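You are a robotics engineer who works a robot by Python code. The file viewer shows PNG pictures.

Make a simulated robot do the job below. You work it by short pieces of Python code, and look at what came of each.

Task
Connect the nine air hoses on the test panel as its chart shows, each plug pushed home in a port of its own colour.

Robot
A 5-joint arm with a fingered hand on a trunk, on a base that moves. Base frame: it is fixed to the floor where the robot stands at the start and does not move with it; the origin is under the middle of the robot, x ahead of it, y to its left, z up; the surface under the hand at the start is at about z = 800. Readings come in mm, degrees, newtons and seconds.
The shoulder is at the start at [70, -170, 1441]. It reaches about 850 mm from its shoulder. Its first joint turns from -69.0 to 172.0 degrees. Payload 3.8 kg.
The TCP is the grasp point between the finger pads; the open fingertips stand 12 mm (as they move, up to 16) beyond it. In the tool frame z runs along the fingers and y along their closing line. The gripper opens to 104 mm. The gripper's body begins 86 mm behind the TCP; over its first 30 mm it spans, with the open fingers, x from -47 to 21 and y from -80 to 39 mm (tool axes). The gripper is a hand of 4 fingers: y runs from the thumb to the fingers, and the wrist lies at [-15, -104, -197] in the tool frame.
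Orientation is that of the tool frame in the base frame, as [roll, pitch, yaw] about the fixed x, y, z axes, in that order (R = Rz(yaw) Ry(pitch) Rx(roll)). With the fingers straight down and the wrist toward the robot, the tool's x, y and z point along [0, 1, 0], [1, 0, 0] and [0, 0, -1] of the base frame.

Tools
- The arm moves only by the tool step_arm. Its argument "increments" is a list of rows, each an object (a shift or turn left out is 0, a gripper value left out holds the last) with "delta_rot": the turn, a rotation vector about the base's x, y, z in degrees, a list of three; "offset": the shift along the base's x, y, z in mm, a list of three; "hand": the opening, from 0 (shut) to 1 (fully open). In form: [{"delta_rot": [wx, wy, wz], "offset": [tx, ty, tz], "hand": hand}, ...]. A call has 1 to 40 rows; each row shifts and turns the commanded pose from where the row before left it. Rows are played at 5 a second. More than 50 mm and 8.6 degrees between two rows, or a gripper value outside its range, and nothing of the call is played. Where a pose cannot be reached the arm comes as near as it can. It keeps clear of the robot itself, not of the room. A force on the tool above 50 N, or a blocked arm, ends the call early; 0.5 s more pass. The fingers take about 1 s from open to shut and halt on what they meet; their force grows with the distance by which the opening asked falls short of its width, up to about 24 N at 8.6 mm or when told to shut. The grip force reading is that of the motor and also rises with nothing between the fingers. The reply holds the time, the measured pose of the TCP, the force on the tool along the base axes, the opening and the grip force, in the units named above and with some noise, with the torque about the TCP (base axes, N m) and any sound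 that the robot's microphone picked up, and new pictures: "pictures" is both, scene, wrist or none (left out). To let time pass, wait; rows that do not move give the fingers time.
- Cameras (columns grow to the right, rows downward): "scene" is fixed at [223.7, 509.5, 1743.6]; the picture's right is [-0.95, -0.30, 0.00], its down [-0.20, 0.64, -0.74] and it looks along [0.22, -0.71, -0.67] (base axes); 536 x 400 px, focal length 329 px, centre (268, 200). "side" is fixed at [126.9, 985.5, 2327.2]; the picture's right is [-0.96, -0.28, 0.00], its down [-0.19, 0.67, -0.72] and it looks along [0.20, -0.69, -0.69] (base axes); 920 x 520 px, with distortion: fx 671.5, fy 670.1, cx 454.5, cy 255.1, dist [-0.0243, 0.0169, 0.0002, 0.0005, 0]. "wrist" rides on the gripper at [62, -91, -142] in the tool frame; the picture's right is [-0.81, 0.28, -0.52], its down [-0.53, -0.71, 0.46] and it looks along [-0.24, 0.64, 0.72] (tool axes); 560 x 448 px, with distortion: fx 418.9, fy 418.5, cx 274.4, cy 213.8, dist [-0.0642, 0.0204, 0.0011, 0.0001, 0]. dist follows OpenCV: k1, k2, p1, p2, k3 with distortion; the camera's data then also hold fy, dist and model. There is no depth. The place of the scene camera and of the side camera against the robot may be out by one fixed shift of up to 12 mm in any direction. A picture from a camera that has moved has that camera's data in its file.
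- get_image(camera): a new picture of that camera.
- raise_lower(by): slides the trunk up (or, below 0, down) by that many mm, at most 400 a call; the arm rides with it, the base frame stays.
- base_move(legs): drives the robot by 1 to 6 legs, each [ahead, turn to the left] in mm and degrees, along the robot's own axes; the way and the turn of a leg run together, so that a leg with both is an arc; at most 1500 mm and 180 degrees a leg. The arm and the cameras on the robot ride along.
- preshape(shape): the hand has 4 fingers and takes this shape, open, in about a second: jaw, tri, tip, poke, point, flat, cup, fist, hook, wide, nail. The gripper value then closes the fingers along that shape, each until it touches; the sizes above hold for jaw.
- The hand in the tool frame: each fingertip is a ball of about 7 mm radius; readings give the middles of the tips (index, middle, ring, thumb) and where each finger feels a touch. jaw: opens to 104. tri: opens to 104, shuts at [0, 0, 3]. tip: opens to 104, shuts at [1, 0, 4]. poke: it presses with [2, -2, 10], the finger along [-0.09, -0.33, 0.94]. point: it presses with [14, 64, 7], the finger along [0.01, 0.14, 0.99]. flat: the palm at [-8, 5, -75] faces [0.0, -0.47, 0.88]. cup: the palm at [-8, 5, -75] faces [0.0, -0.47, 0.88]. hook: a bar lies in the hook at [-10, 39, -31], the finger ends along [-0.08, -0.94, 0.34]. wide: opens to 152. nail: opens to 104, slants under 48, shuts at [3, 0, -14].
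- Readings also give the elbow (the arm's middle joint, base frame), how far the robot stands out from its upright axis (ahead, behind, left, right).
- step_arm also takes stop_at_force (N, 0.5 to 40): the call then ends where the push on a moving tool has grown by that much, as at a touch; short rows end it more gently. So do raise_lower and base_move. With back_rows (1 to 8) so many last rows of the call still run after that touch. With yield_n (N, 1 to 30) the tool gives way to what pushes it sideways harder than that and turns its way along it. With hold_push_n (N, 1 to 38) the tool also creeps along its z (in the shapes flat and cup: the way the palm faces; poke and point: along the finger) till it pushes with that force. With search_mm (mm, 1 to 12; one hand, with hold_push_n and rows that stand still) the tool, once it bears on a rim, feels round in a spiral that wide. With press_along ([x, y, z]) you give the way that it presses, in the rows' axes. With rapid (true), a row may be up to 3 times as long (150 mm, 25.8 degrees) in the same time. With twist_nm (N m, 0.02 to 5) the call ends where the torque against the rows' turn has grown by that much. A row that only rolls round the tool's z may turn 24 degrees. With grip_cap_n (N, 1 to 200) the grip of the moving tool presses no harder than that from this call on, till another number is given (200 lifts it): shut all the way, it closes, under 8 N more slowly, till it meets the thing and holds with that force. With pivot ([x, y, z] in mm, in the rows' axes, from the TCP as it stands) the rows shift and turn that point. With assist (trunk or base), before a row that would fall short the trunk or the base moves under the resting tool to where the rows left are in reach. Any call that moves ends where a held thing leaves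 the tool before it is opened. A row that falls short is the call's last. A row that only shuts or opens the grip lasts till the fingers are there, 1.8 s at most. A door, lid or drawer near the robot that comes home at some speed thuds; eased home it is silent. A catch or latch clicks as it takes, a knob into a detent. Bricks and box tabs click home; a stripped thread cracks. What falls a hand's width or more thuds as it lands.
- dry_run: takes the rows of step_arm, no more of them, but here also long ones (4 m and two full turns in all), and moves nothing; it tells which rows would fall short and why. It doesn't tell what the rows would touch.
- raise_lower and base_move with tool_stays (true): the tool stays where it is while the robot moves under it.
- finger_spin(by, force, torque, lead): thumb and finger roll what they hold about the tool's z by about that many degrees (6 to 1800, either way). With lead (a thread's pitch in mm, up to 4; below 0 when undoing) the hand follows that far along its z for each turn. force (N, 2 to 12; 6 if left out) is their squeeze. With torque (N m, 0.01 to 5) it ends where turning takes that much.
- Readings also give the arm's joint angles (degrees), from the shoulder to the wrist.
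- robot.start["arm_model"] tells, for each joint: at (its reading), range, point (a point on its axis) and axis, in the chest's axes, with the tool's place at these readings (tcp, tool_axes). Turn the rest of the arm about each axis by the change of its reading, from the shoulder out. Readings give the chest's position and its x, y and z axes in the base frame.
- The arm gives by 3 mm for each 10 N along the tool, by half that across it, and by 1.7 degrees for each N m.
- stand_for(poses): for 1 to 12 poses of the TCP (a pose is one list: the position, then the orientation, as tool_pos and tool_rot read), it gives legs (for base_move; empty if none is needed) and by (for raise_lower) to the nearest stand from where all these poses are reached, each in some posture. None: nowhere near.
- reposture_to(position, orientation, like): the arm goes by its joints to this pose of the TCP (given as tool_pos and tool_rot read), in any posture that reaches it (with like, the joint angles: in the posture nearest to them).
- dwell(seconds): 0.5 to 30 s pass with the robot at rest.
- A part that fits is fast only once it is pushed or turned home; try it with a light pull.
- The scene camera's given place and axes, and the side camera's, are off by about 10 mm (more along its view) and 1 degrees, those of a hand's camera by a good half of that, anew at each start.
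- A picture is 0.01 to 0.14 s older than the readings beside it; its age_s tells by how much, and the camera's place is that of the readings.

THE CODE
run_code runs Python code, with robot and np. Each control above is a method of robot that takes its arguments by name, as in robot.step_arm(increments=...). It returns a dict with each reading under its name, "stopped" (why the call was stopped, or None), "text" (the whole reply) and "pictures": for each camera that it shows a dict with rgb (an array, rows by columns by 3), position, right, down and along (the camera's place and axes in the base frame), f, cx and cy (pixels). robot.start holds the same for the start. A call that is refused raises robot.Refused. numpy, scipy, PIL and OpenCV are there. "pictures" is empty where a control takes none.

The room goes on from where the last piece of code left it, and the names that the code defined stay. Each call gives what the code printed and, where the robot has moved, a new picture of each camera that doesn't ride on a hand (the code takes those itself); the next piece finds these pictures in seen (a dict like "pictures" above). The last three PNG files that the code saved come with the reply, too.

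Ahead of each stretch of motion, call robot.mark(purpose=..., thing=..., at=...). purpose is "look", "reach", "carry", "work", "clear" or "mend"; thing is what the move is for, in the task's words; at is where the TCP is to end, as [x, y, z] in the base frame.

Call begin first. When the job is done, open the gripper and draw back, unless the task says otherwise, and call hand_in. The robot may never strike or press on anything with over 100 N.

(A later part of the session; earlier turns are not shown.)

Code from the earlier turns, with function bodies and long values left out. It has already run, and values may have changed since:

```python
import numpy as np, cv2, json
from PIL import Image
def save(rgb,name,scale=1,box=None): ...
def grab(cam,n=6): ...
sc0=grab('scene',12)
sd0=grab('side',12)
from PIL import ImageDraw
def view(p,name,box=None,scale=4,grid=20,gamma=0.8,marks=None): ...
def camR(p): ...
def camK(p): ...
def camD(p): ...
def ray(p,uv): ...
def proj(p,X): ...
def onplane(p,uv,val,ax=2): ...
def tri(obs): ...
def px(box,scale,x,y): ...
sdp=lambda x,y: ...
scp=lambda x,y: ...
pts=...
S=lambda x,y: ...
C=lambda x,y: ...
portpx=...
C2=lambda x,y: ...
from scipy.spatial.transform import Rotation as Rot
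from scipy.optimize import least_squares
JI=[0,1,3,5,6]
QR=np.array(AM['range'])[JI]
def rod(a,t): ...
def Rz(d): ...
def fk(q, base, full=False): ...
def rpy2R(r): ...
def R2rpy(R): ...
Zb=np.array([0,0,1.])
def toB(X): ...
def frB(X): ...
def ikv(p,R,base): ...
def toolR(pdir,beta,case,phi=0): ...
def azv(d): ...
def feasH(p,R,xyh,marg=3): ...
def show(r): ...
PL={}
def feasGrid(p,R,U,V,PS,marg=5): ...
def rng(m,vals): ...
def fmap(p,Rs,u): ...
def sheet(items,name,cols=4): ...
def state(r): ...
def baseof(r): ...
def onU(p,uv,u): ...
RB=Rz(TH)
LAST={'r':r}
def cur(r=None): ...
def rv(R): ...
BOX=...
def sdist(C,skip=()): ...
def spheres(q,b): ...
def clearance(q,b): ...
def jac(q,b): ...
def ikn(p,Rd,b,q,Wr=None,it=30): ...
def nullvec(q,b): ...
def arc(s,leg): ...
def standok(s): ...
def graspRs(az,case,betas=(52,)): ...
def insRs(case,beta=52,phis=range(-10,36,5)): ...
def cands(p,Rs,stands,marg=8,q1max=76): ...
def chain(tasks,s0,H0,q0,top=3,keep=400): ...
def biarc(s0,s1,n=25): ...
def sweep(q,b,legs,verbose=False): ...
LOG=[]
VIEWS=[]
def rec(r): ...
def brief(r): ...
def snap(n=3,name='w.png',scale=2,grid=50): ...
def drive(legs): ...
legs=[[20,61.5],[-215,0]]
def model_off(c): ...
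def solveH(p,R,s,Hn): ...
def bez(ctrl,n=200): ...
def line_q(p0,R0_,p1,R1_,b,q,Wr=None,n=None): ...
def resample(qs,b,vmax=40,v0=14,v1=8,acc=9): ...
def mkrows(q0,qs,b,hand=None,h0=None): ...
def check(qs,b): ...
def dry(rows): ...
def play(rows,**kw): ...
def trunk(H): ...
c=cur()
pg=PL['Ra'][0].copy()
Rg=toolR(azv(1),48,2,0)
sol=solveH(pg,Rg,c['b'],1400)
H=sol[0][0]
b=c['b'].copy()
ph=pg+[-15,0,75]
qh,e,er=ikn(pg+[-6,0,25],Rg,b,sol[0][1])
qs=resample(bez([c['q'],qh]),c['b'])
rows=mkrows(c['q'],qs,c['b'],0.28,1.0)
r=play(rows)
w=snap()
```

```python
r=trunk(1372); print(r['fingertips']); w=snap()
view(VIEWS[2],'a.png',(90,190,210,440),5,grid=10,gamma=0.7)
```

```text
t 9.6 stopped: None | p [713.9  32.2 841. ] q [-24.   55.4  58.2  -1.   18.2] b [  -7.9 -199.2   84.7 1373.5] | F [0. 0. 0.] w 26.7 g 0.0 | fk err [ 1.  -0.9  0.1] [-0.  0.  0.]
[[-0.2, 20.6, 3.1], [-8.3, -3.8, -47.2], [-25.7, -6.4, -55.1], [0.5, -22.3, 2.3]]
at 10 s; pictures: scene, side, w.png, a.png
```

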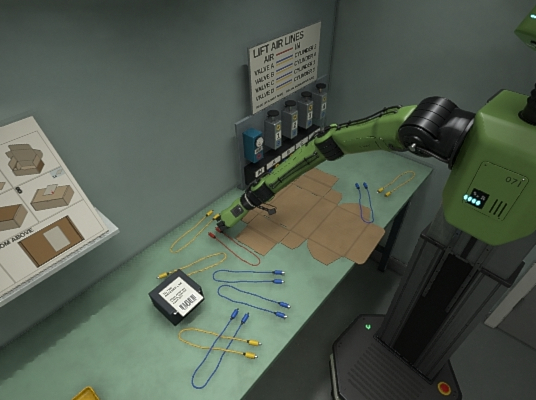

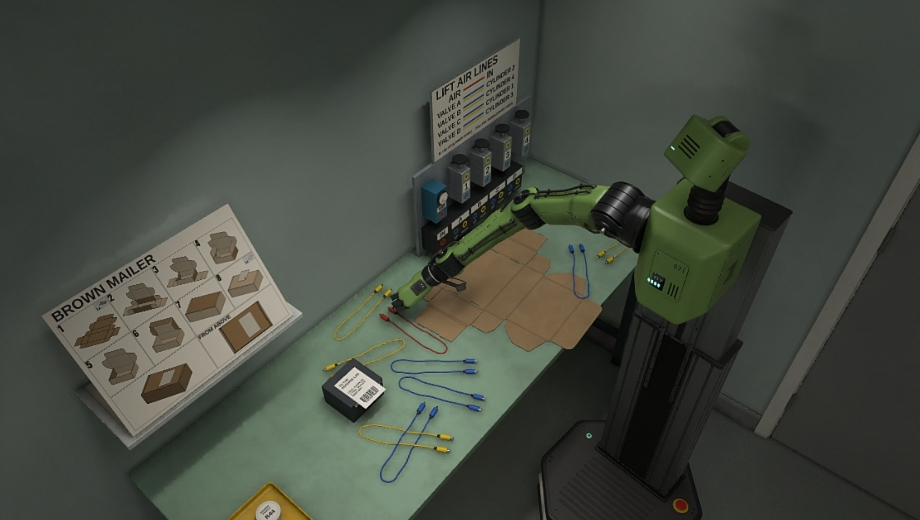

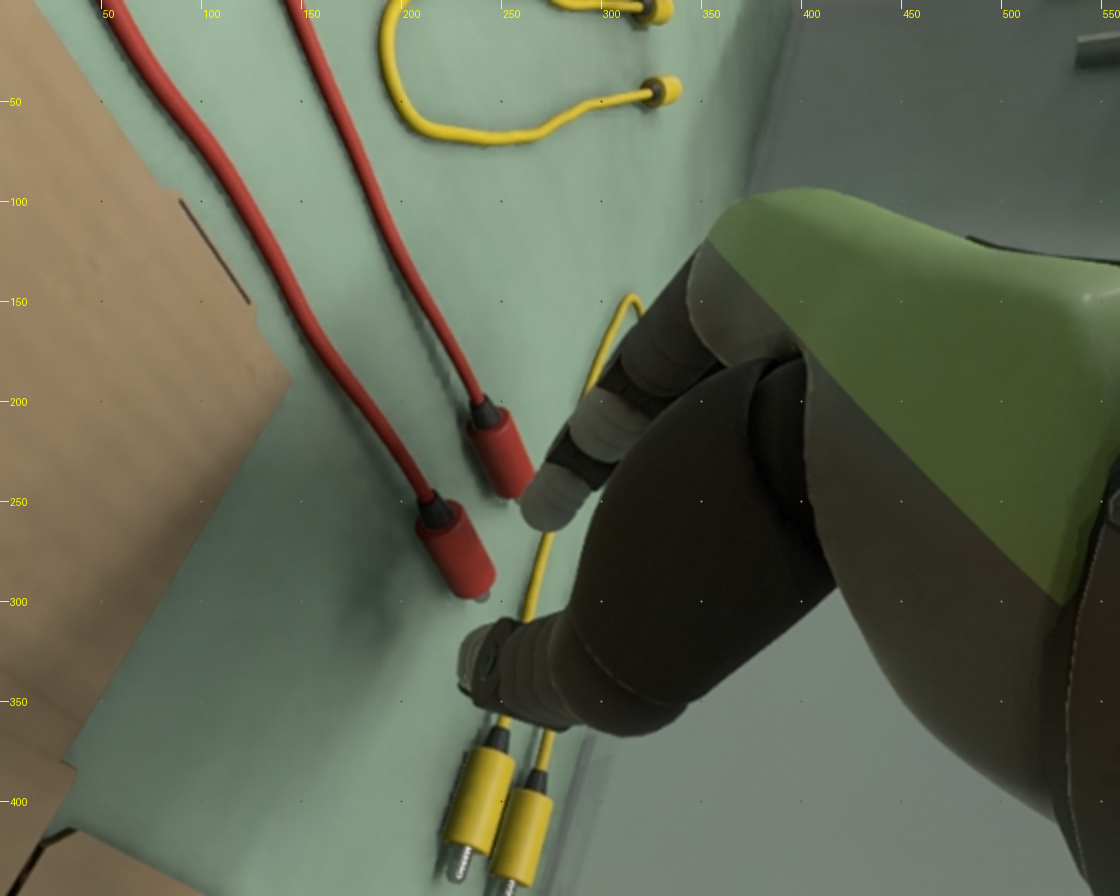

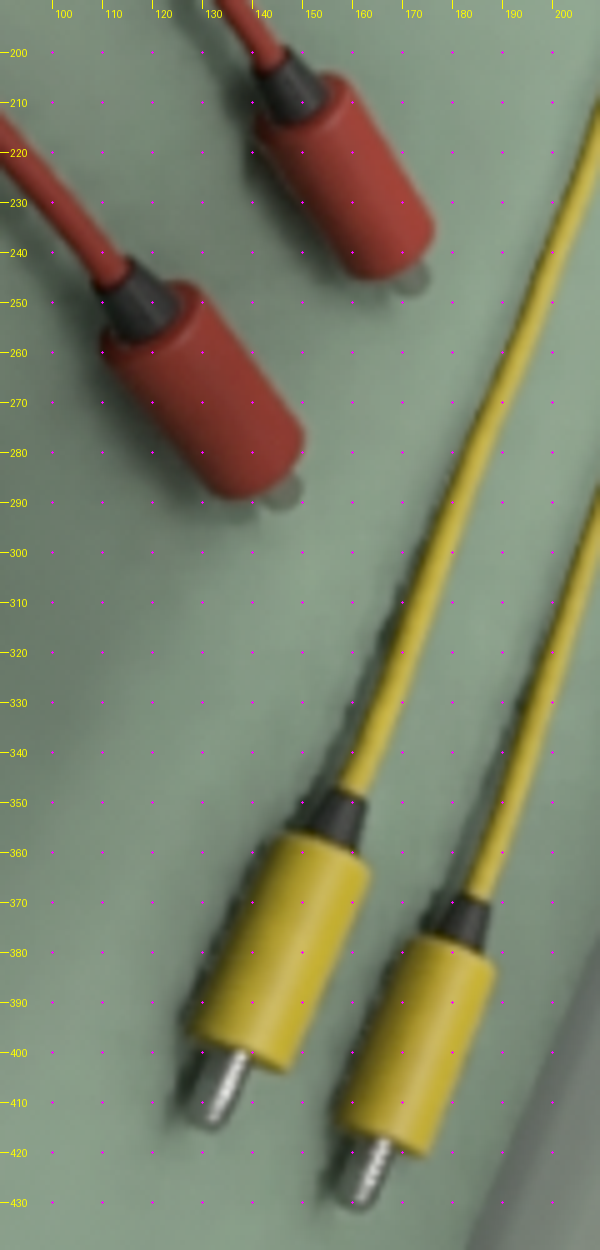

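```python
from scipy.ndimage import map_coordinates, gaussian_filter
def chroma(rgb,col):
    f=rgb.astype(float); s=f.sum(-1)+20; R_,G_,B_=f[...,0],f[...,1],f[...,2]
    if col=='r': return (R_-G_)/s/0.12
    if col=='b': return (B_-R_)/s/0.14
    if col=='y': return (np.minimum(R_,G_)-B_)/s/0.14
def refine_edges(rgb,P,N,w=2.2):
    f=rgb.astype(float); ts=np.linspace(-w,w,23); out=[]
    for p,n in zip(P,N):
        xy=p[None]+ts[:,None]*n[None]; c=np.stack([map_coordinates(f[...,k],[xy[:,1],xy[:,0]],order=1,mode='nearest') for k in range(3)],-1)
        a,b_=c[:2].mean(0),c[-2:].mean(0); d=b_-a
        if np.linalg.norm(d)<14: continue
        al=np.clip((c-a)@d/(d@d),0,1); t=w-np.trapezoid(al,ts); out.append(p+t*n)
    return np.array(out).reshape(-1,2)
def body_edges(p,col,seed,open_r=0):
    m=(chroma(p['rgb'],col)>1).astype(np.uint8)
    if open_r: m=cv2.morphologyEx(m,cv2.MORPH_OPEN,cv2.getStructuringElement(cv2.MORPH_ELLIPSE,(open_r,open_r)))
    n,lab=cv2.connectedComponents(m,connectivity=4); ys,xs=np.nonzero(m); j=np.argmin((xs-seed[0])**2+(ys-seed[1])**2); m=(lab==lab[ys[j],xs[j]])
    g=gaussian_filter(m.astype(float),0.8); up=cv2.resize(g,None,fx=4,fy=4,interpolation=cv2.INTER_CUBIC)
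    cs,_=cv2.findContours((up>0.5).astype(np.uint8),cv2.RETR_EXTERNAL,cv2.CHAIN_APPROX_NONE); cn=max(cs,key=len); hull=cv2.convexHull(cn)
    cn=cn[:,0,:].astype(float); T=np.roll(cn,-6,0)-np.roll(cn,6,0); N=np.c_[-T[:,1],T[:,0]]; N/=np.linalg.norm(N,axis=1)[:,None]+1e-9
    if ((cn-cn.mean(0))*N).sum()<0: N=-N
    keep=np.array([cv2.pointPolygonTest(hull,(float(x),float(y)),True)<2.5 for x,y in cn]); keep[np.arange(len(cn))%4!=0]=False
    P=(cn[keep]+.5)/4-.5; N=N[keep]; h,w_=m.shape; k=(P[:,0]>3)&(P[:,1]>3)&(P[:,0]<w_-4)&(P[:,1]<h-4)
    return refine_edges(p['rgb'],P[k],N[k])
ANG=np.linspace(0,2*np.pi,36,endpoint=False)
def projf(X,pos,Rc,p):
    c=(X-pos)@Rc.T; x=c[:,0]/c[:,2]; y=c[:,1]/c[:,2]; k=camD(p); r2=x*x+y*y; g=1+k[0]*r2+k[1]*r2*r2
    return np.c_[p['f']*(x*g+2*k[2]*x*y+k[3]*(r2+2*x*x))+p['cx'],p.get('fy',p['f'])*(y*g+k[2]*(r2+2*y*y)+2*k[3]*x*y)+p['cy']]
NRM=np.c_[np.cos(np.linspace(0,2*np.pi,72,endpoint=False)),np.sin(np.linspace(0,2*np.pi,72,endpoint=False))]
def cylpts(cen,d,L,rad):
    e1=np.cross(d,[0.01,0.02,1]); e1/=np.linalg.norm(e1); e2=np.cross(d,e1); ring=np.outer(np.cos(ANG),e1)+np.outer(np.sin(ANG),e2); ch=0.35
    return np.concatenate([cen+s*d*(L/2-a)+(rad-b_)*ring for s in(-1,1) for a,b_ in((ch,0),(0,ch))])
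def sil_res(E,uv,axis2d):
    n0=np.array([-axis2d[1],axis2d[0]])/np.linalg.norm(axis2d); c_,s_=n0; Nn=NRM@np.array([[c_,s_],[-s_,c_]])
    return ((E@Nn.T)-(uv@Nn.T).max(0)).max(1)
def plug_res(E,cen,d,cam,p,L,rad):
    uv=projf(cylpts(cen,d,L,rad),cam[0],cam[1],p); n=len(uv)//2
    # side directions from both silhouette lines
    hull=cv2.convexHull(uv.astype(np.float32),returnPoints=False)[:,0]; Hh=uv[hull]; T=np.roll(Hh,-1,0)-Hh; ln=np.linalg.norm(T,axis=1); k=ln>1e-6
    Nn=np.c_[T[k,1],-T[k,0]]/ln[k,None]; Hh=Hh[k]
    if ((Hh-Hh.mean(0))*Nn).sum()<0: Nn=-Nn
    return (E@Nn.T-(Hh*Nn).sum(1)).max(1)
# nominal hand-eye from the pictures
def toolpose(w):
    p,R=state(w['r']); return toB(p),RB.T@R
he=[(toolpose(w)[1].T@(toB(w['position'])-toolpose(w)[0]),camR(w)@RB@toolpose(w)[1]) for w in VIEWS]
for h in he: print(h[0],h[1].ravel())
HEp=np.mean([h[0] for h in he],0); HER=Rot.from_matrix([h[1] for h in he]).mean().as_matrix()
CAL={'wrist':np.zeros(6),'side':np.zeros(6),'scene':np.zeros(6)}
def camof(p,cal=None):
    cal=cal or CAL
    if 'r' in p:
        x=cal['wrist']; tp,tR=toolpose(p); return tp+tR@(HEp+x[:3]), Rot.from_rotvec(np.radians(x[3:])).as_matrix()@HER@tR.T
    x=cal['side' if p['f']>600 else 'scene']; return toB(p['position'])+x[:3], Rot.from_rotvec(np.radians(x[3:])).as_matrix()@camR(p)@RB
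def P2(p,X): 
    c_=camof(p); uv=projf(np.atleast_2d(np.array(X,float)),c_[0],c_[1],p); return uv if len(uv)>1 else uv[0]
def ray2(p,uv):
    n=cv2.undistortPoints(np.array(uv,float).reshape(-1,1,2),camK(p),camD(p)).reshape(-1,2); c_=camof(p); d=np.c_[n,np.ones(len(n))]@c_[1]; return c_[0],d/np.linalg.norm(d,axis=1)[:,None]
def on2(p,uv,val,ax=2):
    o,d=ray2(p,uv); X=o+d*((val-o[ax])/d[:,ax])[:,None]; return X if len(X)>1 else X[0]
seeds={(1,'B3a'):(137,172),(1,'B3b'):(96,162),(1,'Y3a'):(42,94),(1,'Y3b'):(42,65),(2,'Ra'):(131,269),(2,'Rb'):(160,226),(2,'Y1b'):(146,381),(2,'Y1a'):(173,399),(2,'Y2a'):(268,55),(2,'Y2b'):(262,18),
(3,'Ra'):(229,276),(3,'Y1b'):(240,400),(3,'Y1a'):(261,419),(3,'Y2a'):(334,45),(0,'Y1b'):(167,10),(0,'Y1a'):(187,6)}
COL={'R':'r','B':'b','Y':'y'}
PEDGE={}
for (i,k),sd_ in seeds.items():
    PEDGE[(i,k)]=body_edges(VIEWS[i],COL[k[0]],sd_); print(i,k,len(PEDGE[(i,k)]),on2(VIEWS[i],sd_,807).round(1))
def overlay(p,name,box,scale,pts=(),polys=(),gamma=0.7):
    view(p,name,box,scale,grid=20,gamma=gamma); im=Image.open(name); d=ImageDraw.Draw(im); box=box or (0,0)
    f=lambda q:((q[0]-int(box[0])+.5)*scale,(q[1]-int(box[1])+.5)*scale)
    for q in pts: x,y=f(q); d.ellipse([x-1,y-1,x+1,y+1],fill=(0,255,255))
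    for pl_ in polys: d.line([f(q) for q in list(pl_)+[pl_[0]]],fill=(255,255,255))
    im.save(name)
overlay(VIEWS[3],'a.png',(195,185,315,445),5,np.concatenate([PEDGE[k] for k in PEDGE if k[0]==3]))
overlay(VIEWS[1],'b.png',(0,40,170,205),6,np.concatenate([PEDGE[k] for k in PEDGE if k[0]==1]))
view(VIEWS[0],'c.png',(265,165,325,225),12,grid=10,gamma=0.6)
```

```text
[  64.2  -91.8 -141.7] [-0.811  0.274 -0.517 -0.532 -0.713  0.456 -0.244  0.645  0.724]
[  63.897  -88.893 -140.645] [-0.811  0.275 -0.516 -0.532 -0.714  0.456 -0.243  0.644  0.726]
[  62.475  -88.89  -141.897] [-0.811  0.273 -0.517 -0.532 -0.713  0.457 -0.244  0.646  0.724]
[  63.798  -89.324 -143.153] [-0.809  0.277 -0.519 -0.535 -0.712  0.454 -0.243  0.645  0.724]
1 B3a 71 [431.2 253.8 807. ]
1 B3b 73 [397.8 242.7 807. ]
1 Y3a 80 [329.  279.9 807. ]
1 Y3b 82 [312.1 309.7 807. ]
2 Ra 97 [725.7  48.1 807. ]
2 Rb 91 [725.9  82.6 807. ]
2 Y1b 114 [784.4   9.1 807. ]
2 Y1a 105 [818.   12.8 807. ]
2 Y2a 250 [717.4 303.5 807. ]
2 Y2b 250 [685.8 314.3 807. ]
3 Ra 107 [721.4  45.4 807. ]
3 Y1b 131 [777.7   8.  807. ]
3 Y1a 131 [811.   11.1 807. ]
3 Y2a 150 [715.6 295.6 807. ]
0 Y1b 42 [784.5   5.1 807. ]
0 Y1a 29 [819.9   6.9 807. ]
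at 10 s; pictures: a.png, b.png, c.png
```

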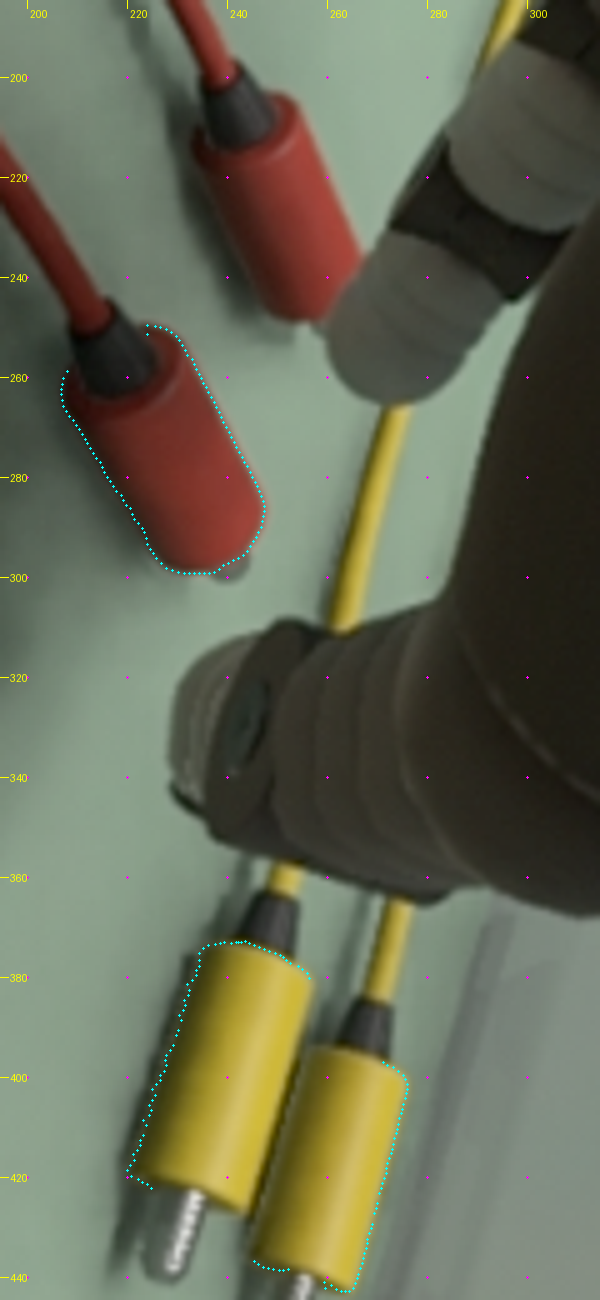

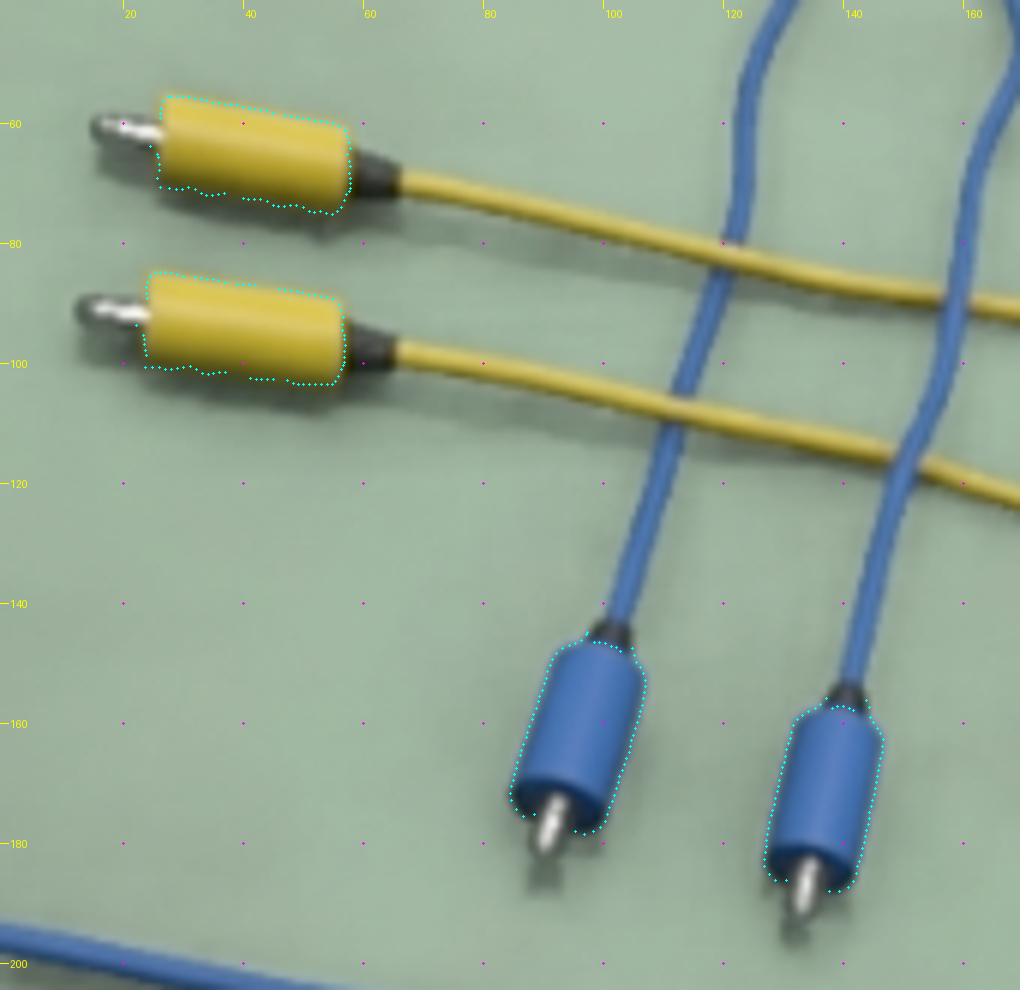

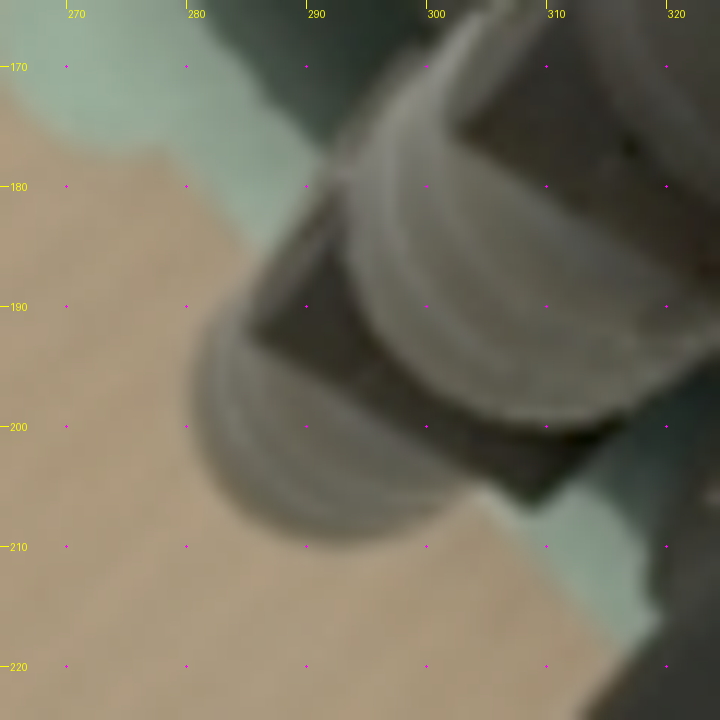

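```python
def fkfull(r):
    q=np.array(r['joint angles'],float)[JI]; p,R=fk(q,(0,0,0,0)); A=np.array(r['chest axes']).T; U_,_,V_=np.linalg.svd(A); A=U_@V_
    return toB(np.array(r['chest position'])+A@p), RB.T@A@R
for w in VIEWS:
    p,R=fkfull(w['r']); tp,tR=toolpose(w)
    print('fk',R.T@(toB(w['position'])-p),'read',tR.T@(toB(w['position'])-tp),'read-fk',tp-p,np.degrees(rv(tR@R.T)), w['r']['robot x, y, heading'],w['r']['chest position'],w['r']['chest axes'][2])
for i in range(4):
    x=robot.get_image(camera='wrist'); print(x['pictures']['wrist']['position'],x['pictures']['wrist']['along'],x['taken'])
print(x['text'])
```

```text
fk [  61.803  -91.94  -141.513] read [  64.2  -91.8 -141.7] read-fk [ 0.809 -2.247 -0.203] [0.003 0.008 0.   ] [2.2, -3.1, 0.1] [0.6, 0.3, 1441.5] [0.0, -0.0003, 1.0]
fk [  62.058  -89.003 -142.596] read [  63.897  -88.893 -140.645] read-fk [ 1.796 -0.23   1.966] [0.01  0.    0.018] [-87.3, -180.3, 61.1] [-85.9, -177.3, 1439.9] [0.0013, 0.0016, 1.0]
fk [  62.076  -89.835 -142.372] read [  62.475  -88.89  -141.897] read-fk [-0.029 -0.966  0.503] [-0.039  0.033  0.005] [-87.3, -180.3, 61.1] [-86.8, -179.6, 1440.1] [0.0002, -0.0001, 1.0]
fk [  62.789  -90.247 -142.682] read [  63.798  -89.324 -143.153] read-fk [ 1.052 -0.903  0.214] [-0.019  0.029  0.005] [-87.3, -180.3, 61.1] [-86.7, -179.5, 1373.5] [0.0001, -0.0001, 1.0]
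[ 503.6 -283.   911. ] [ 0.846  0.342 -0.41 ] 
[ 503.6 -283.   911. ] [ 0.846  0.342 -0.41 ] 
[ 503.6 -283.   911. ] [ 0.846  0.342 -0.41 ] 
[ 503.6 -283.   911. ] [ 0.846  0.342 -0.41 ] 
taken
at 10 s; pictures: none, as the robot has not moved
```

```python
HEp=np.array([62,-91,-142.])
def toolpose(w):
    R=(camR(w)@RB).T@HER; return toB(w['position'])-R@HEp,R
def arc_edges(p,cen,rad,a0,a1):
    a=np.radians(np.arange(a0,a1,5)); N=np.c_[np.cos(a),np.sin(a)]; E=refine_edges(p['rgb'],np.array(cen)+rad*N,N,3.0)
    N=E-cen; N/=np.linalg.norm(N,axis=1)[:,None]; E=refine_edges(p['rgb'],E,N,2.2)
    f=least_squares(lambda x:np.linalg.norm(E-x[:2],axis=1)-x[2],[*cen,rad],loss='soft_l1',f_scale=0.2); return f.x,np.std(f.fun)
print(arc_edges(VIEWS[0],(292.5,197.5),12.3,65,200),arc_edges(VIEWS[2],(273,252),13.5,50,210),arc_edges(VIEWS[2],(245,328),17,170,250))
print(P2(VIEWS[0],toolpose(VIEWS[0])[0]+toolpose(VIEWS[0])[1]@[-0.3,57.9,2.0]),[P2(VIEWS[2],toolpose(VIEWS[2])[0]+toolpose(VIEWS[2])[1]@x) for x in([-0.2,20.6,3.1],[0.5,-22.3,2.3])])
def ring_fit(p,col,seed,rmax=22):
    """ellipse centre of a port ring from its outer edge"""
    m=(chroma(p['rgb'],col)>0.8).astype(np.uint8); n,lab=cv2.connectedComponents(m); ys,xs=np.nonzero(m); j=np.argmin((xs-seed[0])**2+(ys-seed[1])**2)
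    if np.hypot(xs[j]-seed[0],ys[j]-seed[1])>rmax: return None
    m=(lab==lab[ys[j],xs[j]]); return body_edges({'rgb':p['rgb']},col,seed)
E=body_edges(VIEWS[0],'r',(306,128)); print(cv2.fitEllipse(E.astype(np.float32))); RING={(0,'IN'):E}
E=body_edges(VIEWS[0],'r',(383,48)); print(cv2.fitEllipse(E.astype(np.float32))); RING[(0,'AIR')]=E
view(VIEWS[0],'a.png',(280,20,420,150),8,grid=10)
view(VIEWS[0],'b.png',(0,0,220,200),5,grid=10)
view(VIEWS[3],'c.png',(0,80,200,448),3.3,grid=20)
```

```text
(array([292.731, 197.591,  12.573]), np.float64(0.0410122765436728)) (array([273.365, 251.984,  13.823]), np.float64(0.11835550911601853)) (array([252.153, 331.035,  23.497]), np.float64(0.3998434691115418))
[307.311 199.568] [array([287.547, 256.69 ]), array([259.363, 339.805])]
((306.1082763671875, 128.2602081298828), (18.99279022216797, 22.75208854675293), 156.0064697265625)
((382.71710205078125, 47.68953323364258), (25.08060073852539, 27.422462463378906), 6.866147518157959)
at 10 s; pictures: a.png, b.png, c.png
```

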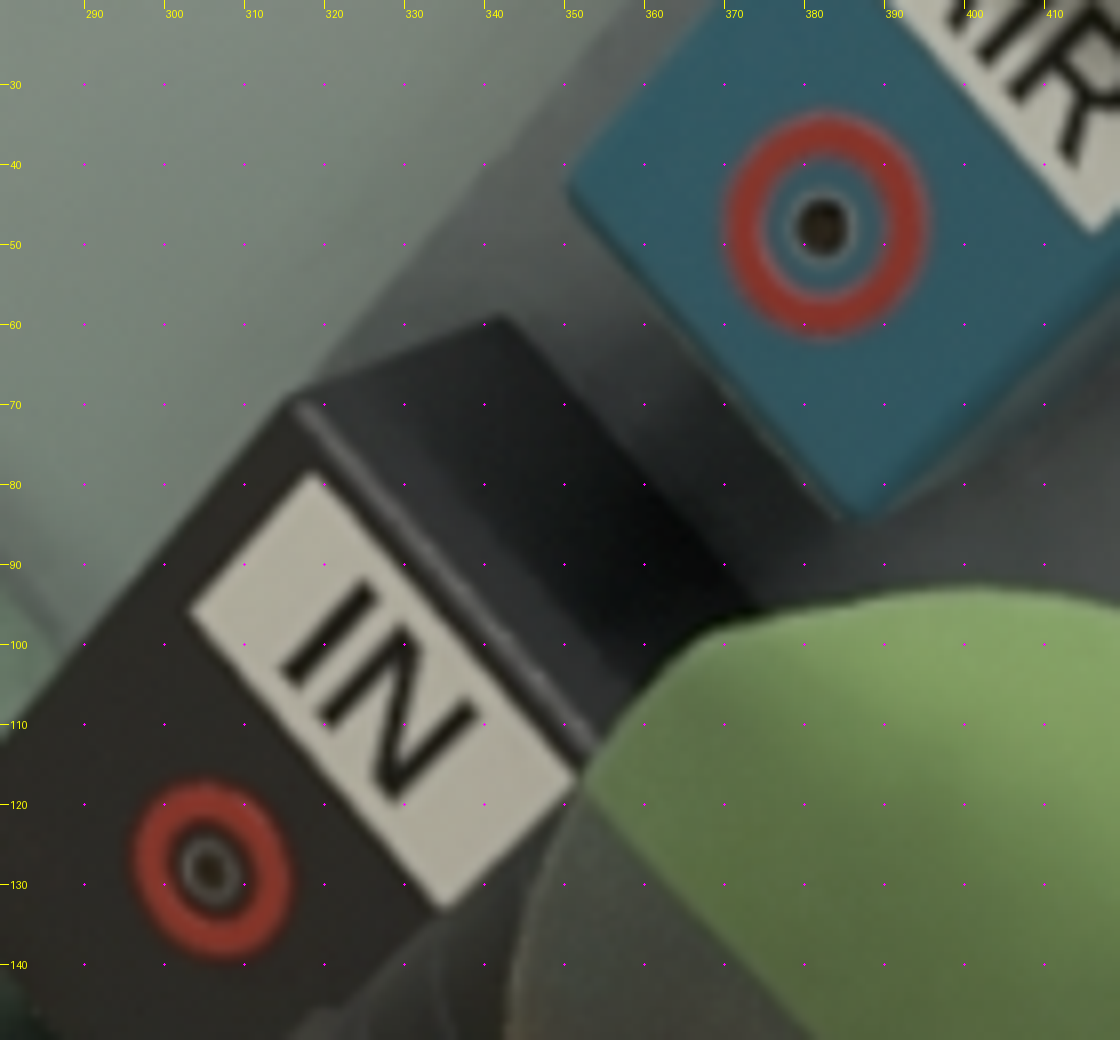

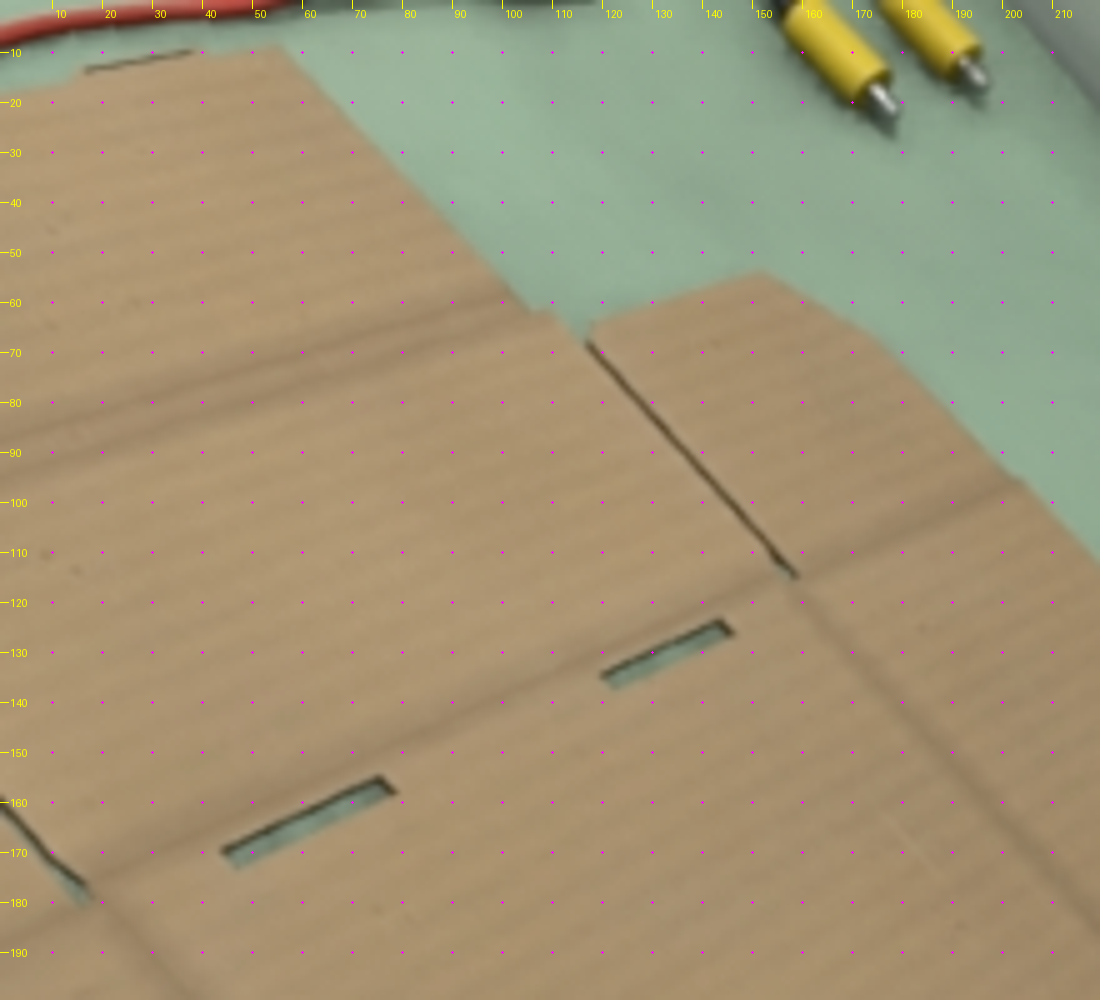

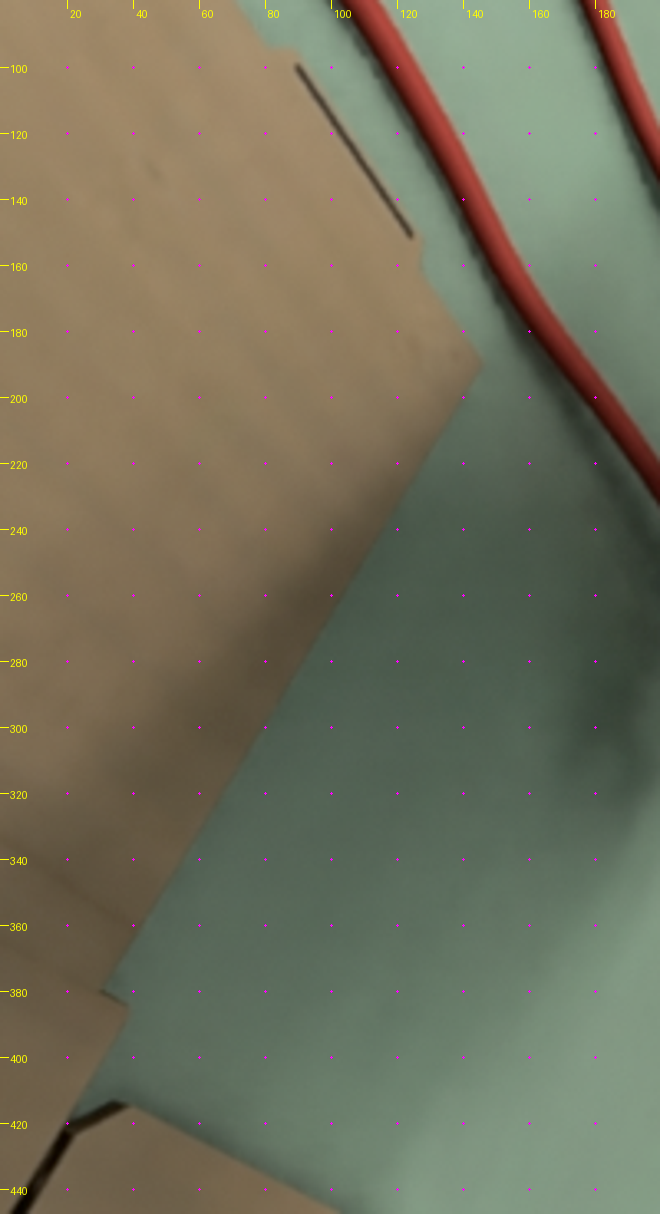

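```python
CAMS={'side':sd0,'scene':sc0}
def getp(i): return CAMS[i] if isinstance(i,str) else VIEWS[i]
CARD={'c1':{0:(55.5,8.5),2:(36,193),3:(145.7,189.5),'side':(413.3,320),'scene':(234.5,238.2)},'c2':{0:(38.5,9.8),2:(13,161.5),3:(124.3,151)},'c3':{0:(16.3,13.7),3:(89.3,99.2)},
'c4':{0:(105.5,61.8),3:(30,379.7)},'c5':{0:(109.5,61.3),3:(38.5,384.3)},'c6':{0:(117,68),3:(20.5,421.5)},'c7':{0:(151.5,53.8),'side':(414.6,294.4),'scene':(236.7,217.8)},
's1':{0:(133,130.3),'side':(452.95,292.05),'scene':(266.5,216.3)},'s2':{0:(61.3,164),'side':(474.05,302.95),'scene':(282.8,225)}}
POBS={k:{'side':a,'scene':b_} for k,(a,b_) in portpx.items()}
POBS['IN'][0]=(305.9,128.3); POBS['AIR'][0]=(382.5,47.8); POBS['1y'][0]=(557,96)
TIPOBS=[(np.array([-0.3,57.9,2.0]),(292.73,197.6)),(np.array([-0.2,20.6,3.1]),(273.37,251.98))]
for k in[(2,'Y2a'),(2,'Y2b'),(3,'Y2a'),(3,'Y1a'),(3,'Y1b'),(0,'Y1a'),(0,'Y1b')]: PEDGE.pop(k,None)
PCEN={k:{'side':sdp(*a),'scene':scp(*b_)} for k,(a,b_) in pts.items()}
PCEN['Y2a'].update({2:(268,55),3:(332.5,44.5)}); PCEN['Y1b'][3]=(238.8,399.5)
PK=list(PCEN); CK=list(CARD); ORD=['Ab','Ay','Bb','By','Cb','Cy','Db','Dy']
def portxyz(k,pp):
    # pp: u,v,z of IN, yaw, vAb, pitch valve, b-y, v1, pitch cyl, z blue, z yellow, vAIR, zAIR, du cyl, du AIR
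    du=0;dz=0
    if k=='IN': dv=0
    elif k=='AIR': dv=pp[11];dz=pp[12];du=pp[14]
    elif k in ORD: i=ORD.index(k); dv=pp[4]-pp[5]*(i//2)-pp[6]*(i%2)
    else: dv=pp[7]-pp[8]*(int(k[0])-1); dz=pp[9] if k[1]=='b' else pp[10]; du=pp[13]
    return pp[:3]+Rz(pp[3])@np.array([du,dv,dz])
PP=np.array([743,-227,890,0,-68,100,45,-118,110,114,190,0,114,0,0.])
def unpack(x):
    cal={'wrist':x[:6],'side':x[6:12],'scene':x[12:18]}; zb,L,rad,tc=x[18:22]; pp=x[22:37]; pl_=x[37:37+3*len(PK)].reshape(-1,3); cd=x[37+3*len(PK):].reshape(-1,2)
    return cal,zb,L,rad,tc,pp,pl_,cd
def resid(x,verbose=False):
    cal,zb,L,rad,tc,pp,pl_,cd=unpack(x); out={}; cc={}
    def cm(i):
        if i not in cc: cc[i]=camof(getp(i),cal)
        return cc[i]
    pr=lambda i,X: projf(X[None],*cm(i),getp(i))[0]
    for (i,k),E in PEDGE.items():
        j=PK.index(k); out['e',i,k]=plug_res(E,np.r_[pl_[j,:2],zb+rad],azv(pl_[j,2]),cm(i),getp(i),L,rad)*0.4
    for j,k in enumerate(PK):
        for i,uv in PCEN[k].items(): out['c',i,k]=(pr(i,np.r_[pl_[j,:2],zb+rad])-uv)*(2 if isinstance(i,str) else 0.7)
        out['az',k]=np.array([(pl_[j,2]-PL[k][1])/5])
    for j,k in enumerate(CK):
        for i,uv in CARD[k].items(): out['k',i,k]=(pr(i,np.r_[cd[j],zb+tc])-uv)*1.2
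    for k,o in POBS.items():
        for i,uv in o.items(): out['p',i,k]=(pr(i,portxyz(k,pp))-uv)*2
    cw=cal['wrist']
    for j,(X,uv) in enumerate(TIPOBS): out['t',j]=(projf(X[None],HEp+cw[:3],Rot.from_rotvec(np.radians(cw[3:])).as_matrix()@HER,VIEWS[0])[0]-uv)*1.0
    out['prior']=np.r_[cw[:3]/6,cw[3:]/0.7,cal['side'][:3]/15,cal['side'][3:]/1,cal['scene'][:3]/15,cal['scene'][3:]/1,(tc-1.7)/0.5,pp[13]/2,pp[14]/2,pp[11]/2]
    if verbose: return out
    return np.concatenate(list(out.values()))
X0=np.r_[np.zeros(18),800,24,7,1.7,PP,np.concatenate([[*PL[k][0][:2],PL[k][1]] for k in PK]),np.concatenate([on2(VIEWS[0],CARD[k][0],802)[:2] for k in CK])]
f=least_squares(resid,X0,diff_step=None,x_scale=1.0,max_nfev=30); f=least_squares(resid,f.x,loss='soft_l1',f_scale=0.7,max_nfev=30)
XB=f.x; cal,ZB,PLEN,PRAD,tc,PP,pl_,cd=unpack(f.x); CAL.update(cal)
print(cal,ZB,PLEN,PRAD,tc,PP,sep='\n'); print(dict(zip(PK,pl_.round(1))))
cov=np.linalg.inv(f.jac.T@f.jac); print('sd',np.sqrt(np.diag(cov))[:37].round(2))
for k,v in resid(f.x,True).items():
    if k[0]=='e': print(k,round(v.mean()/0.4,2),round(v.std()/0.4,2))
    elif abs(v).max()>1: print(k,v.round(1))
```

```text
{'wrist': array([-6.158, -4.721, -8.254, -0.385,  0.309, -0.22 ]), 'side': array([-15.731,   4.627,  13.246,   0.061,   0.489,  -0.363]), 'scene': array([-2.216, -2.618,  2.523,  0.567,  1.444, -0.452])}
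799.9458443005021
25.64328009698181
6.853875302063107
1.7728757288462196
[ 768.908 -226.146  868.249    0.186  -67.274   99.795   45.887 -120.944  109.852  115.691  192.533   -0.739  117.422    0.303    0.148]
{'Y1a': array([828.6,  14.8, -83.8]), 'Y1b': array([793.5,  11.2, -82.8]), 'Ra': array([732. ,  52.3,   0.2]), 'Rb': array([732.1,  88.3,   0.3]), 'Y2a': array([721.1, 319.8,  68.5]), 'B1a': array([ 430.4,   51.9, -140.7]), 'B1b': array([ 407.1,   80.5, -141.6]), 'B2a': array([ 337.9,  133. , -157.5]), 'B2b': array([ 325.1,  166.7, -158.7]), 'B3a': array([433.1, 255.8, -76.3]), 'B3b': array([398.8, 244.9, -77.1]), 'Y3a': array([ 326.9,  282.1, -148.7]), 'Y3b': array([ 310.2,  314.1, -149.2])}
sd [ 1.35  0.97  2.7   0.37  0.19  0.16  8.2   8.1  11.21  0.31  0.25  0.25  5.38  4.85  7.9   0.33  0.26  0.26  1.63  0.31  0.08  0.46  3.75  1.48
  2.19  0.38  2.02  0.97  1.38  1.31  1.12  1.6   1.32  0.75  1.19  1.34  1.42]
('e', 1, 'B3a') 0.13 0.4
('e', 1, 'B3b') 0.04 0.33
('e', 1, 'Y3a') -0.11 0.29
('e', 1, 'Y3b') 0.01 0.27
('e', 2, 'Ra') -0.09 0.33
('e', 2, 'Rb') -0.16 0.26
('e', 2, 'Y1b') 0.14 0.48
('e', 2, 'Y1a') 0.38 0.48
('e', 3, 'Ra') -0.2 0.35
('c', 2, 'Y2a') [-1.4 -0.3]
('k', 'scene', 'c1') [-1.  -1.2]
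('k', 0, 'c4') [1.1 0. ]
('p', 'side', 'IN') [-0.   1.2]
prior [-1.  -0.8 -1.4 -0.6  0.4 -0.3 -1.   0.3  0.9  0.1  0.5 -0.4 -0.1 -0.2  0.2  0.6  1.4 -0.5  0.1  0.2  0.1 -0.4]
at 10 s; pictures: none, as the robot has not moved
```

```python
for j,k in enumerate(PK): PL[k]=(np.r_[pl_[j,:2],807],pl_[j,2])
PORT={k:portxyz(k,PP) for k in portpx}
print({k:v.round(1) for k,v in PORT.items()})
BOX.update({'bench':([252,-900,740],[870,860,800]),'wall':([862,-2000,0],[2000,2000,3000]),'panel':([768,-712,800],[870,-190,1092]),'knobs':([772,-712,800],[870,-310,1130]),'chart':([820,-730,800],[870,-170,1420]),'gauge':([754,-250,1010],[790,-203,1070]),'printer':([515,275,800],[660,402,868]),'shelf':([695,368,1075],[870,860,1400])})
TIPC=np.array([0.2,-0.6,3.0])
def now():
    """state with the tool pose taken from the hand camera's stated place"""
    c=cur(); w=robot.get_image(camera='wrist')['pictures']['wrist']; c['pt'],c['Rt']=toolpose(w)
    pm,Rm=fk(c['q'],c['b']); c['dp']=c['pt']-pm; c['dR']=c['Rt']@Rm.T; return c
def grasp_pose(c,cen,az,case,beta,back=2,zt=807.8,wb=0.25,q=None,b=None):
    d=azv(az); y=np.cross(d,Zb); Wr=np.array([d*1.0,y*wb,Zb*0.8]); Rd=toolR(d,beta,case); q=c['q'] if q is None else q; b=c['b'] if b is None else b
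    tip=np.r_[cen[:2]-back*d[:2],zt]; R=Rd
    for i in range(3):
        q,e,er=ikn(tip-R@TIPC-c['dp'],c['dR'].T@Rd,b,q,Wr); R=c['dR']@fk(q,b)[1]
    pt=R.T@d
    return q,dict(e=round(e,2),beta=round(np.degrees(np.arctan2(abs(pt[0]),pt[2])),1),phi=round(np.degrees(np.arcsin(R[2,1])),1),yaw=round(np.degrees(np.arcsin(pt[1])),1))
c=now(); print(c['pt'],c['dp'])
qg,info=grasp_pose(c,PL['Ra'][0],PL['Ra'][1],2,48); print(qg,info,nullvec(qg,c['b']))
for dh in(-10,-20,-30): print(dh,grasp_pose(c,PL['Ra'][0],PL['Ra'][1],2,48,b=c['b']+[0,0,0,dh]))
```

```text
{'IN': array([ 768.9, -226.1,  868.2]), 'AIR': array([ 769.1, -226.9,  985.7]), 'Ab': array([ 769.1, -293.4,  868.2]), 'Ay': array([ 769.3, -339.3,  868.2]), 'Bb': array([ 769.5, -393.2,  868.2]), 'By': array([ 769.6, -439.1,  868.2]), 'Cb': array([ 769.8, -493. ,  868.2]), 'Cy': array([ 769.9, -538.9,  868.2]), 'Db': array([ 770.1, -592.8,  868.2]), 'Dy': array([ 770.2, -638.7,  868.2]), '1b': array([ 769.6, -347.1,  983.9]), '1y': array([ 769.6, -347.1, 1060.8]), '2b': array([ 770. , -456.9,  983.9]), '2y': array([ 770. , -456.9, 1060.8]), '3b': array([ 770.3, -566.8,  983.9]), '3y': array([ 770.3, -566.8, 1060.8]), '4b': array([ 770.7, -676.6,  983.9]), '4y': array([ 770.7, -676.6, 1060.8])}
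[711.699  33.915 840.764] [-1.169  0.806 -0.098]
[-8.135 47.296 39.902  6.646  3.226] {'e': np.float64(0.0), 'beta': np.float64(45.1), 'phi': np.float64(0.1), 'yaw': np.float64(0.1)} [ 0.128  0.061 -0.053 -0.414  0.821  0.393]
-10 (array([-11.111,  49.013,  44.369,   4.223,   6.308]), {'e': np.float64(0.0), 'beta': np.float64(45.7), 'phi': np.float64(0.1), 'yaw': np.float64(0.1)})
-20 (array([-13.826,  50.773,  48.243,   2.169,   9.29 ]), {'e': np.float64(0.0), 'beta': np.float64(46.2), 'phi': np.float64(0.1), 'yaw': np.float64(0.1)})
-30 (array([-16.388,  52.602,  51.682,   0.402,  12.264]), {'e': np.float64(0.0), 'beta': np.float64(46.7), 'phi': np.float64(0.1), 'yaw': np.float64(0.0)})
at 10 s; pictures: none, as the robot has not moved
```

```python
def descend_path(c,qg,h=24):
    b=c['b']; pg,Rg=fk(qg,b); p0,R0_=fk(c['q'],b); hh=max(min(p0[2]-pg[2],60),h)
    Pp=bez([p0,pg+[0,0,hh],pg+[0,0,hh*0.8],pg+[0,0,hh*0.5],pg],40); w=rv(Rg@R0_.T); q=c['q']; qs=[q]
    for i,p in enumerate(Pp[1:]):
        t=min(1,(i+1)/22); q,_,_=ikn(p,Rot.from_rotvec(w*t).as_matrix()@R0_,b,q); qs.append(q)
    qs=np.array(qs); qs+=np.linspace(0,1,len(qs))[:,None]**2*(qg-qs[-1]); return qs
qs=resample(descend_path(c,qg),c['b'],vmax=16,v0=10,v1=4,acc=4); print(check(qs,c['b'])); print(np.array([fk(q,c['b'])[0]+c['dp'] for q in qs]).round(1))
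rows=mkrows(c['q'],qs,c['b'],0.245); print(dry(rows))
robot.mark(purpose='reach',thing='red air hose plug',at=list(frB(fk(qg,c['b'])[0])))
r=play(rows,stop_at_force=4); print(r['fingertips']); w=snap(name=None); c=now(); print(c['pt']+c['Rt']@TIPC)
def plug_poly(p,cen,d):
    uv=P2(p,cylpts(np.array(cen,float),d,PLEN,PRAD)); return uv[cv2.convexHull(uv.astype(np.float32),returnPoints=False)[:,0]]
overlay(w,'a.png',(190,190,350,380),6,polys=[plug_poly(w,PL['Ra'][0],azv(PL['Ra'][1]))],gamma=0.55)
```

```text
{'hand': (16, 7, ('bench', 0)), 'arm': (147, 7, 'bench'), 'tcp': (-2, 7, ''), 'self': (250, 7, ''), 'lim': 38, 'n': 8}
[[716.1  39.  840.6]
 [721.5  45.4 839.3]
 [726.   50.6 835.2]
 [727.7  52.5 828.2]
 [728.   52.8 820.6]
 [728.   52.8 815.1]
 [728.   52.8 811.7]
 [728.   52.8 810.1]]
every row is in reach
t 12.6 stopped: stopped in row 8: the force on the tool changed by as much as was asked; the commanded pose now lies on the row's line, as far along as the tool got | p [728.1  51.7 812.3] q [-8.3 47.4 39.9  6.9  3.3] b [  -8.  -199.3   84.7 1373.5] | F [ 0.2 -0.1  1.1] w 24.8 g 0.0 | fk err [-1.4  0.5  1.6] [-0.1  0.   0. ]
    {'touch': [[3.3, 21.1, 12.8], None, None, [3.3, -24.5, 12.0]], "joints allow a turn about the tool's z of": [0.0, 0.0], 'stopped in row 8': "the force on the tool changed by as much as was asked; the commanded pose now lies on the row's line, as far along as the tool got"}
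[[-0.3, 19.4, 3.8], [-8.3, -3.8, -47.2], [-25.7, -6.4, -55.1], [0.4, -20.5, 3.1]]
[730.998  51.984 808.628]
at 13 s; pictures: scene, side, a.png
```

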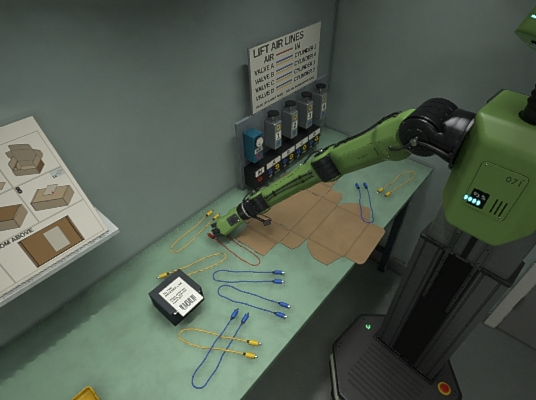

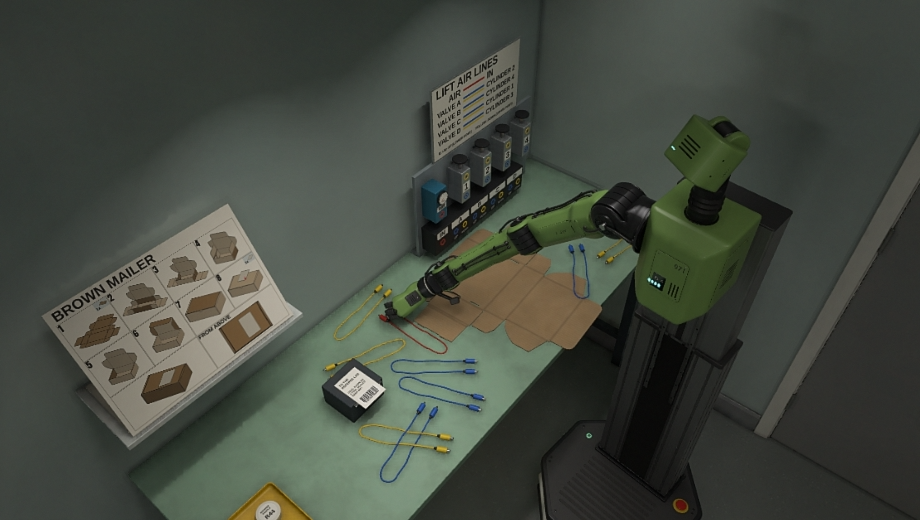

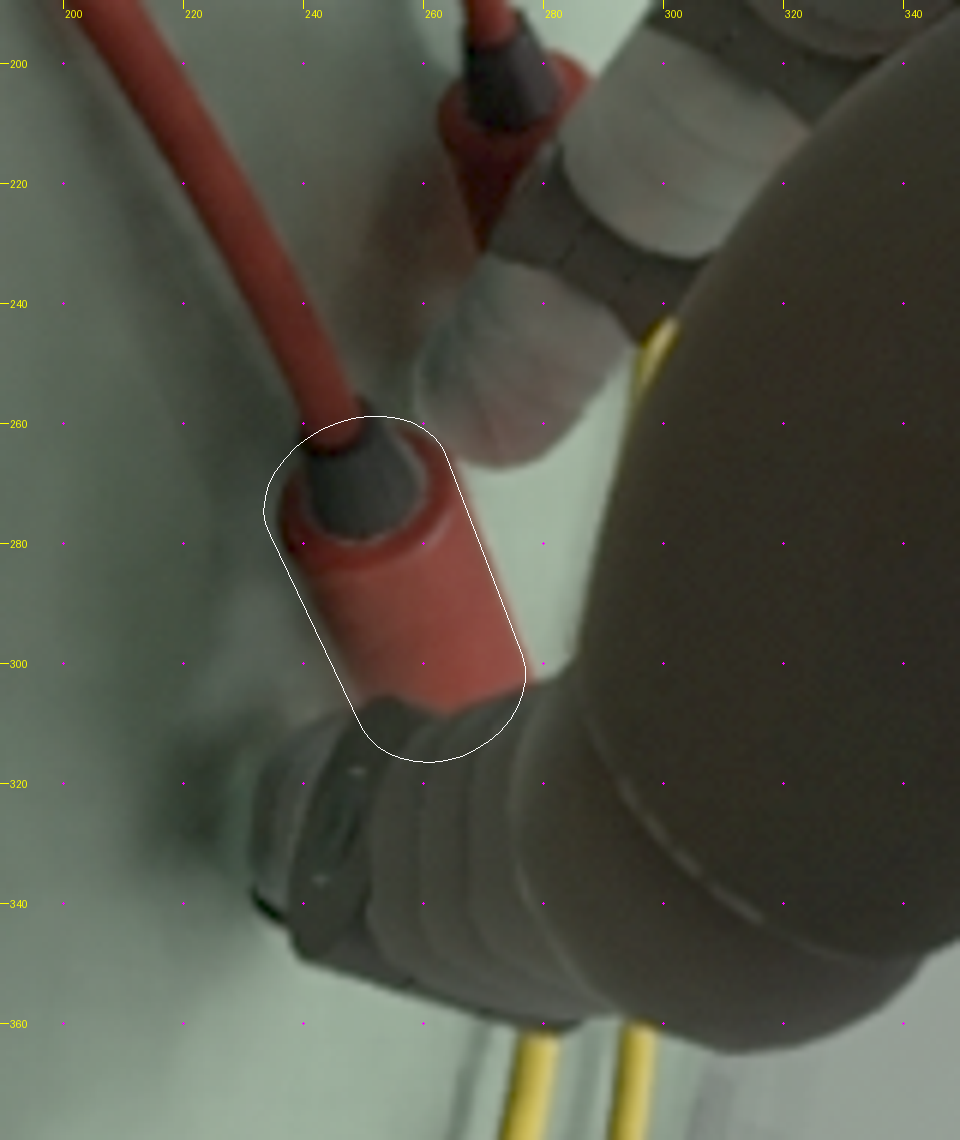

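```python
r=play([{'hand':0.0}]); print(r['fingertips'],r['ft_torque']); w=snap(name=None); c=now(); print(c['pt']+c['Rt']@TIPC)
overlay(w,'a.png',(190,190,350,380),6,polys=[plug_poly(w,PL['Ra'][0],azv(PL['Ra'][1]))],gamma=0.55)
```

```text
t 13.3 stopped: None | p [728.   52.2 812.8] q [-8.3 47.4 40.   6.9  3.3] b [  -8.2 -199.2   84.7 1373.5] | F [ 0.2 -0.2  1.1] w 10.2 g 0.1 | fk err [-1.  -0.   1.9] [-0.1  0.  -0.1]
    {'mean force': [-0.11, 0.09, 1.7], 'touch': [[3.6, 12.9, 12.0], None, None, [0.9, -7.3, 3.4]], "joints allow a turn about the tool's z of": [0.0, 0.0]}
[[-0.1, 12.4, 5.1], [-8.3, -3.8, -47.2], [-25.7, -6.4, -55.1], [-0.5, -15.2, 4.1]] [0.07, 0.0, 0.03]
[730.874  52.549 809.134]
at 13 s; pictures: scene, side, a.png
```

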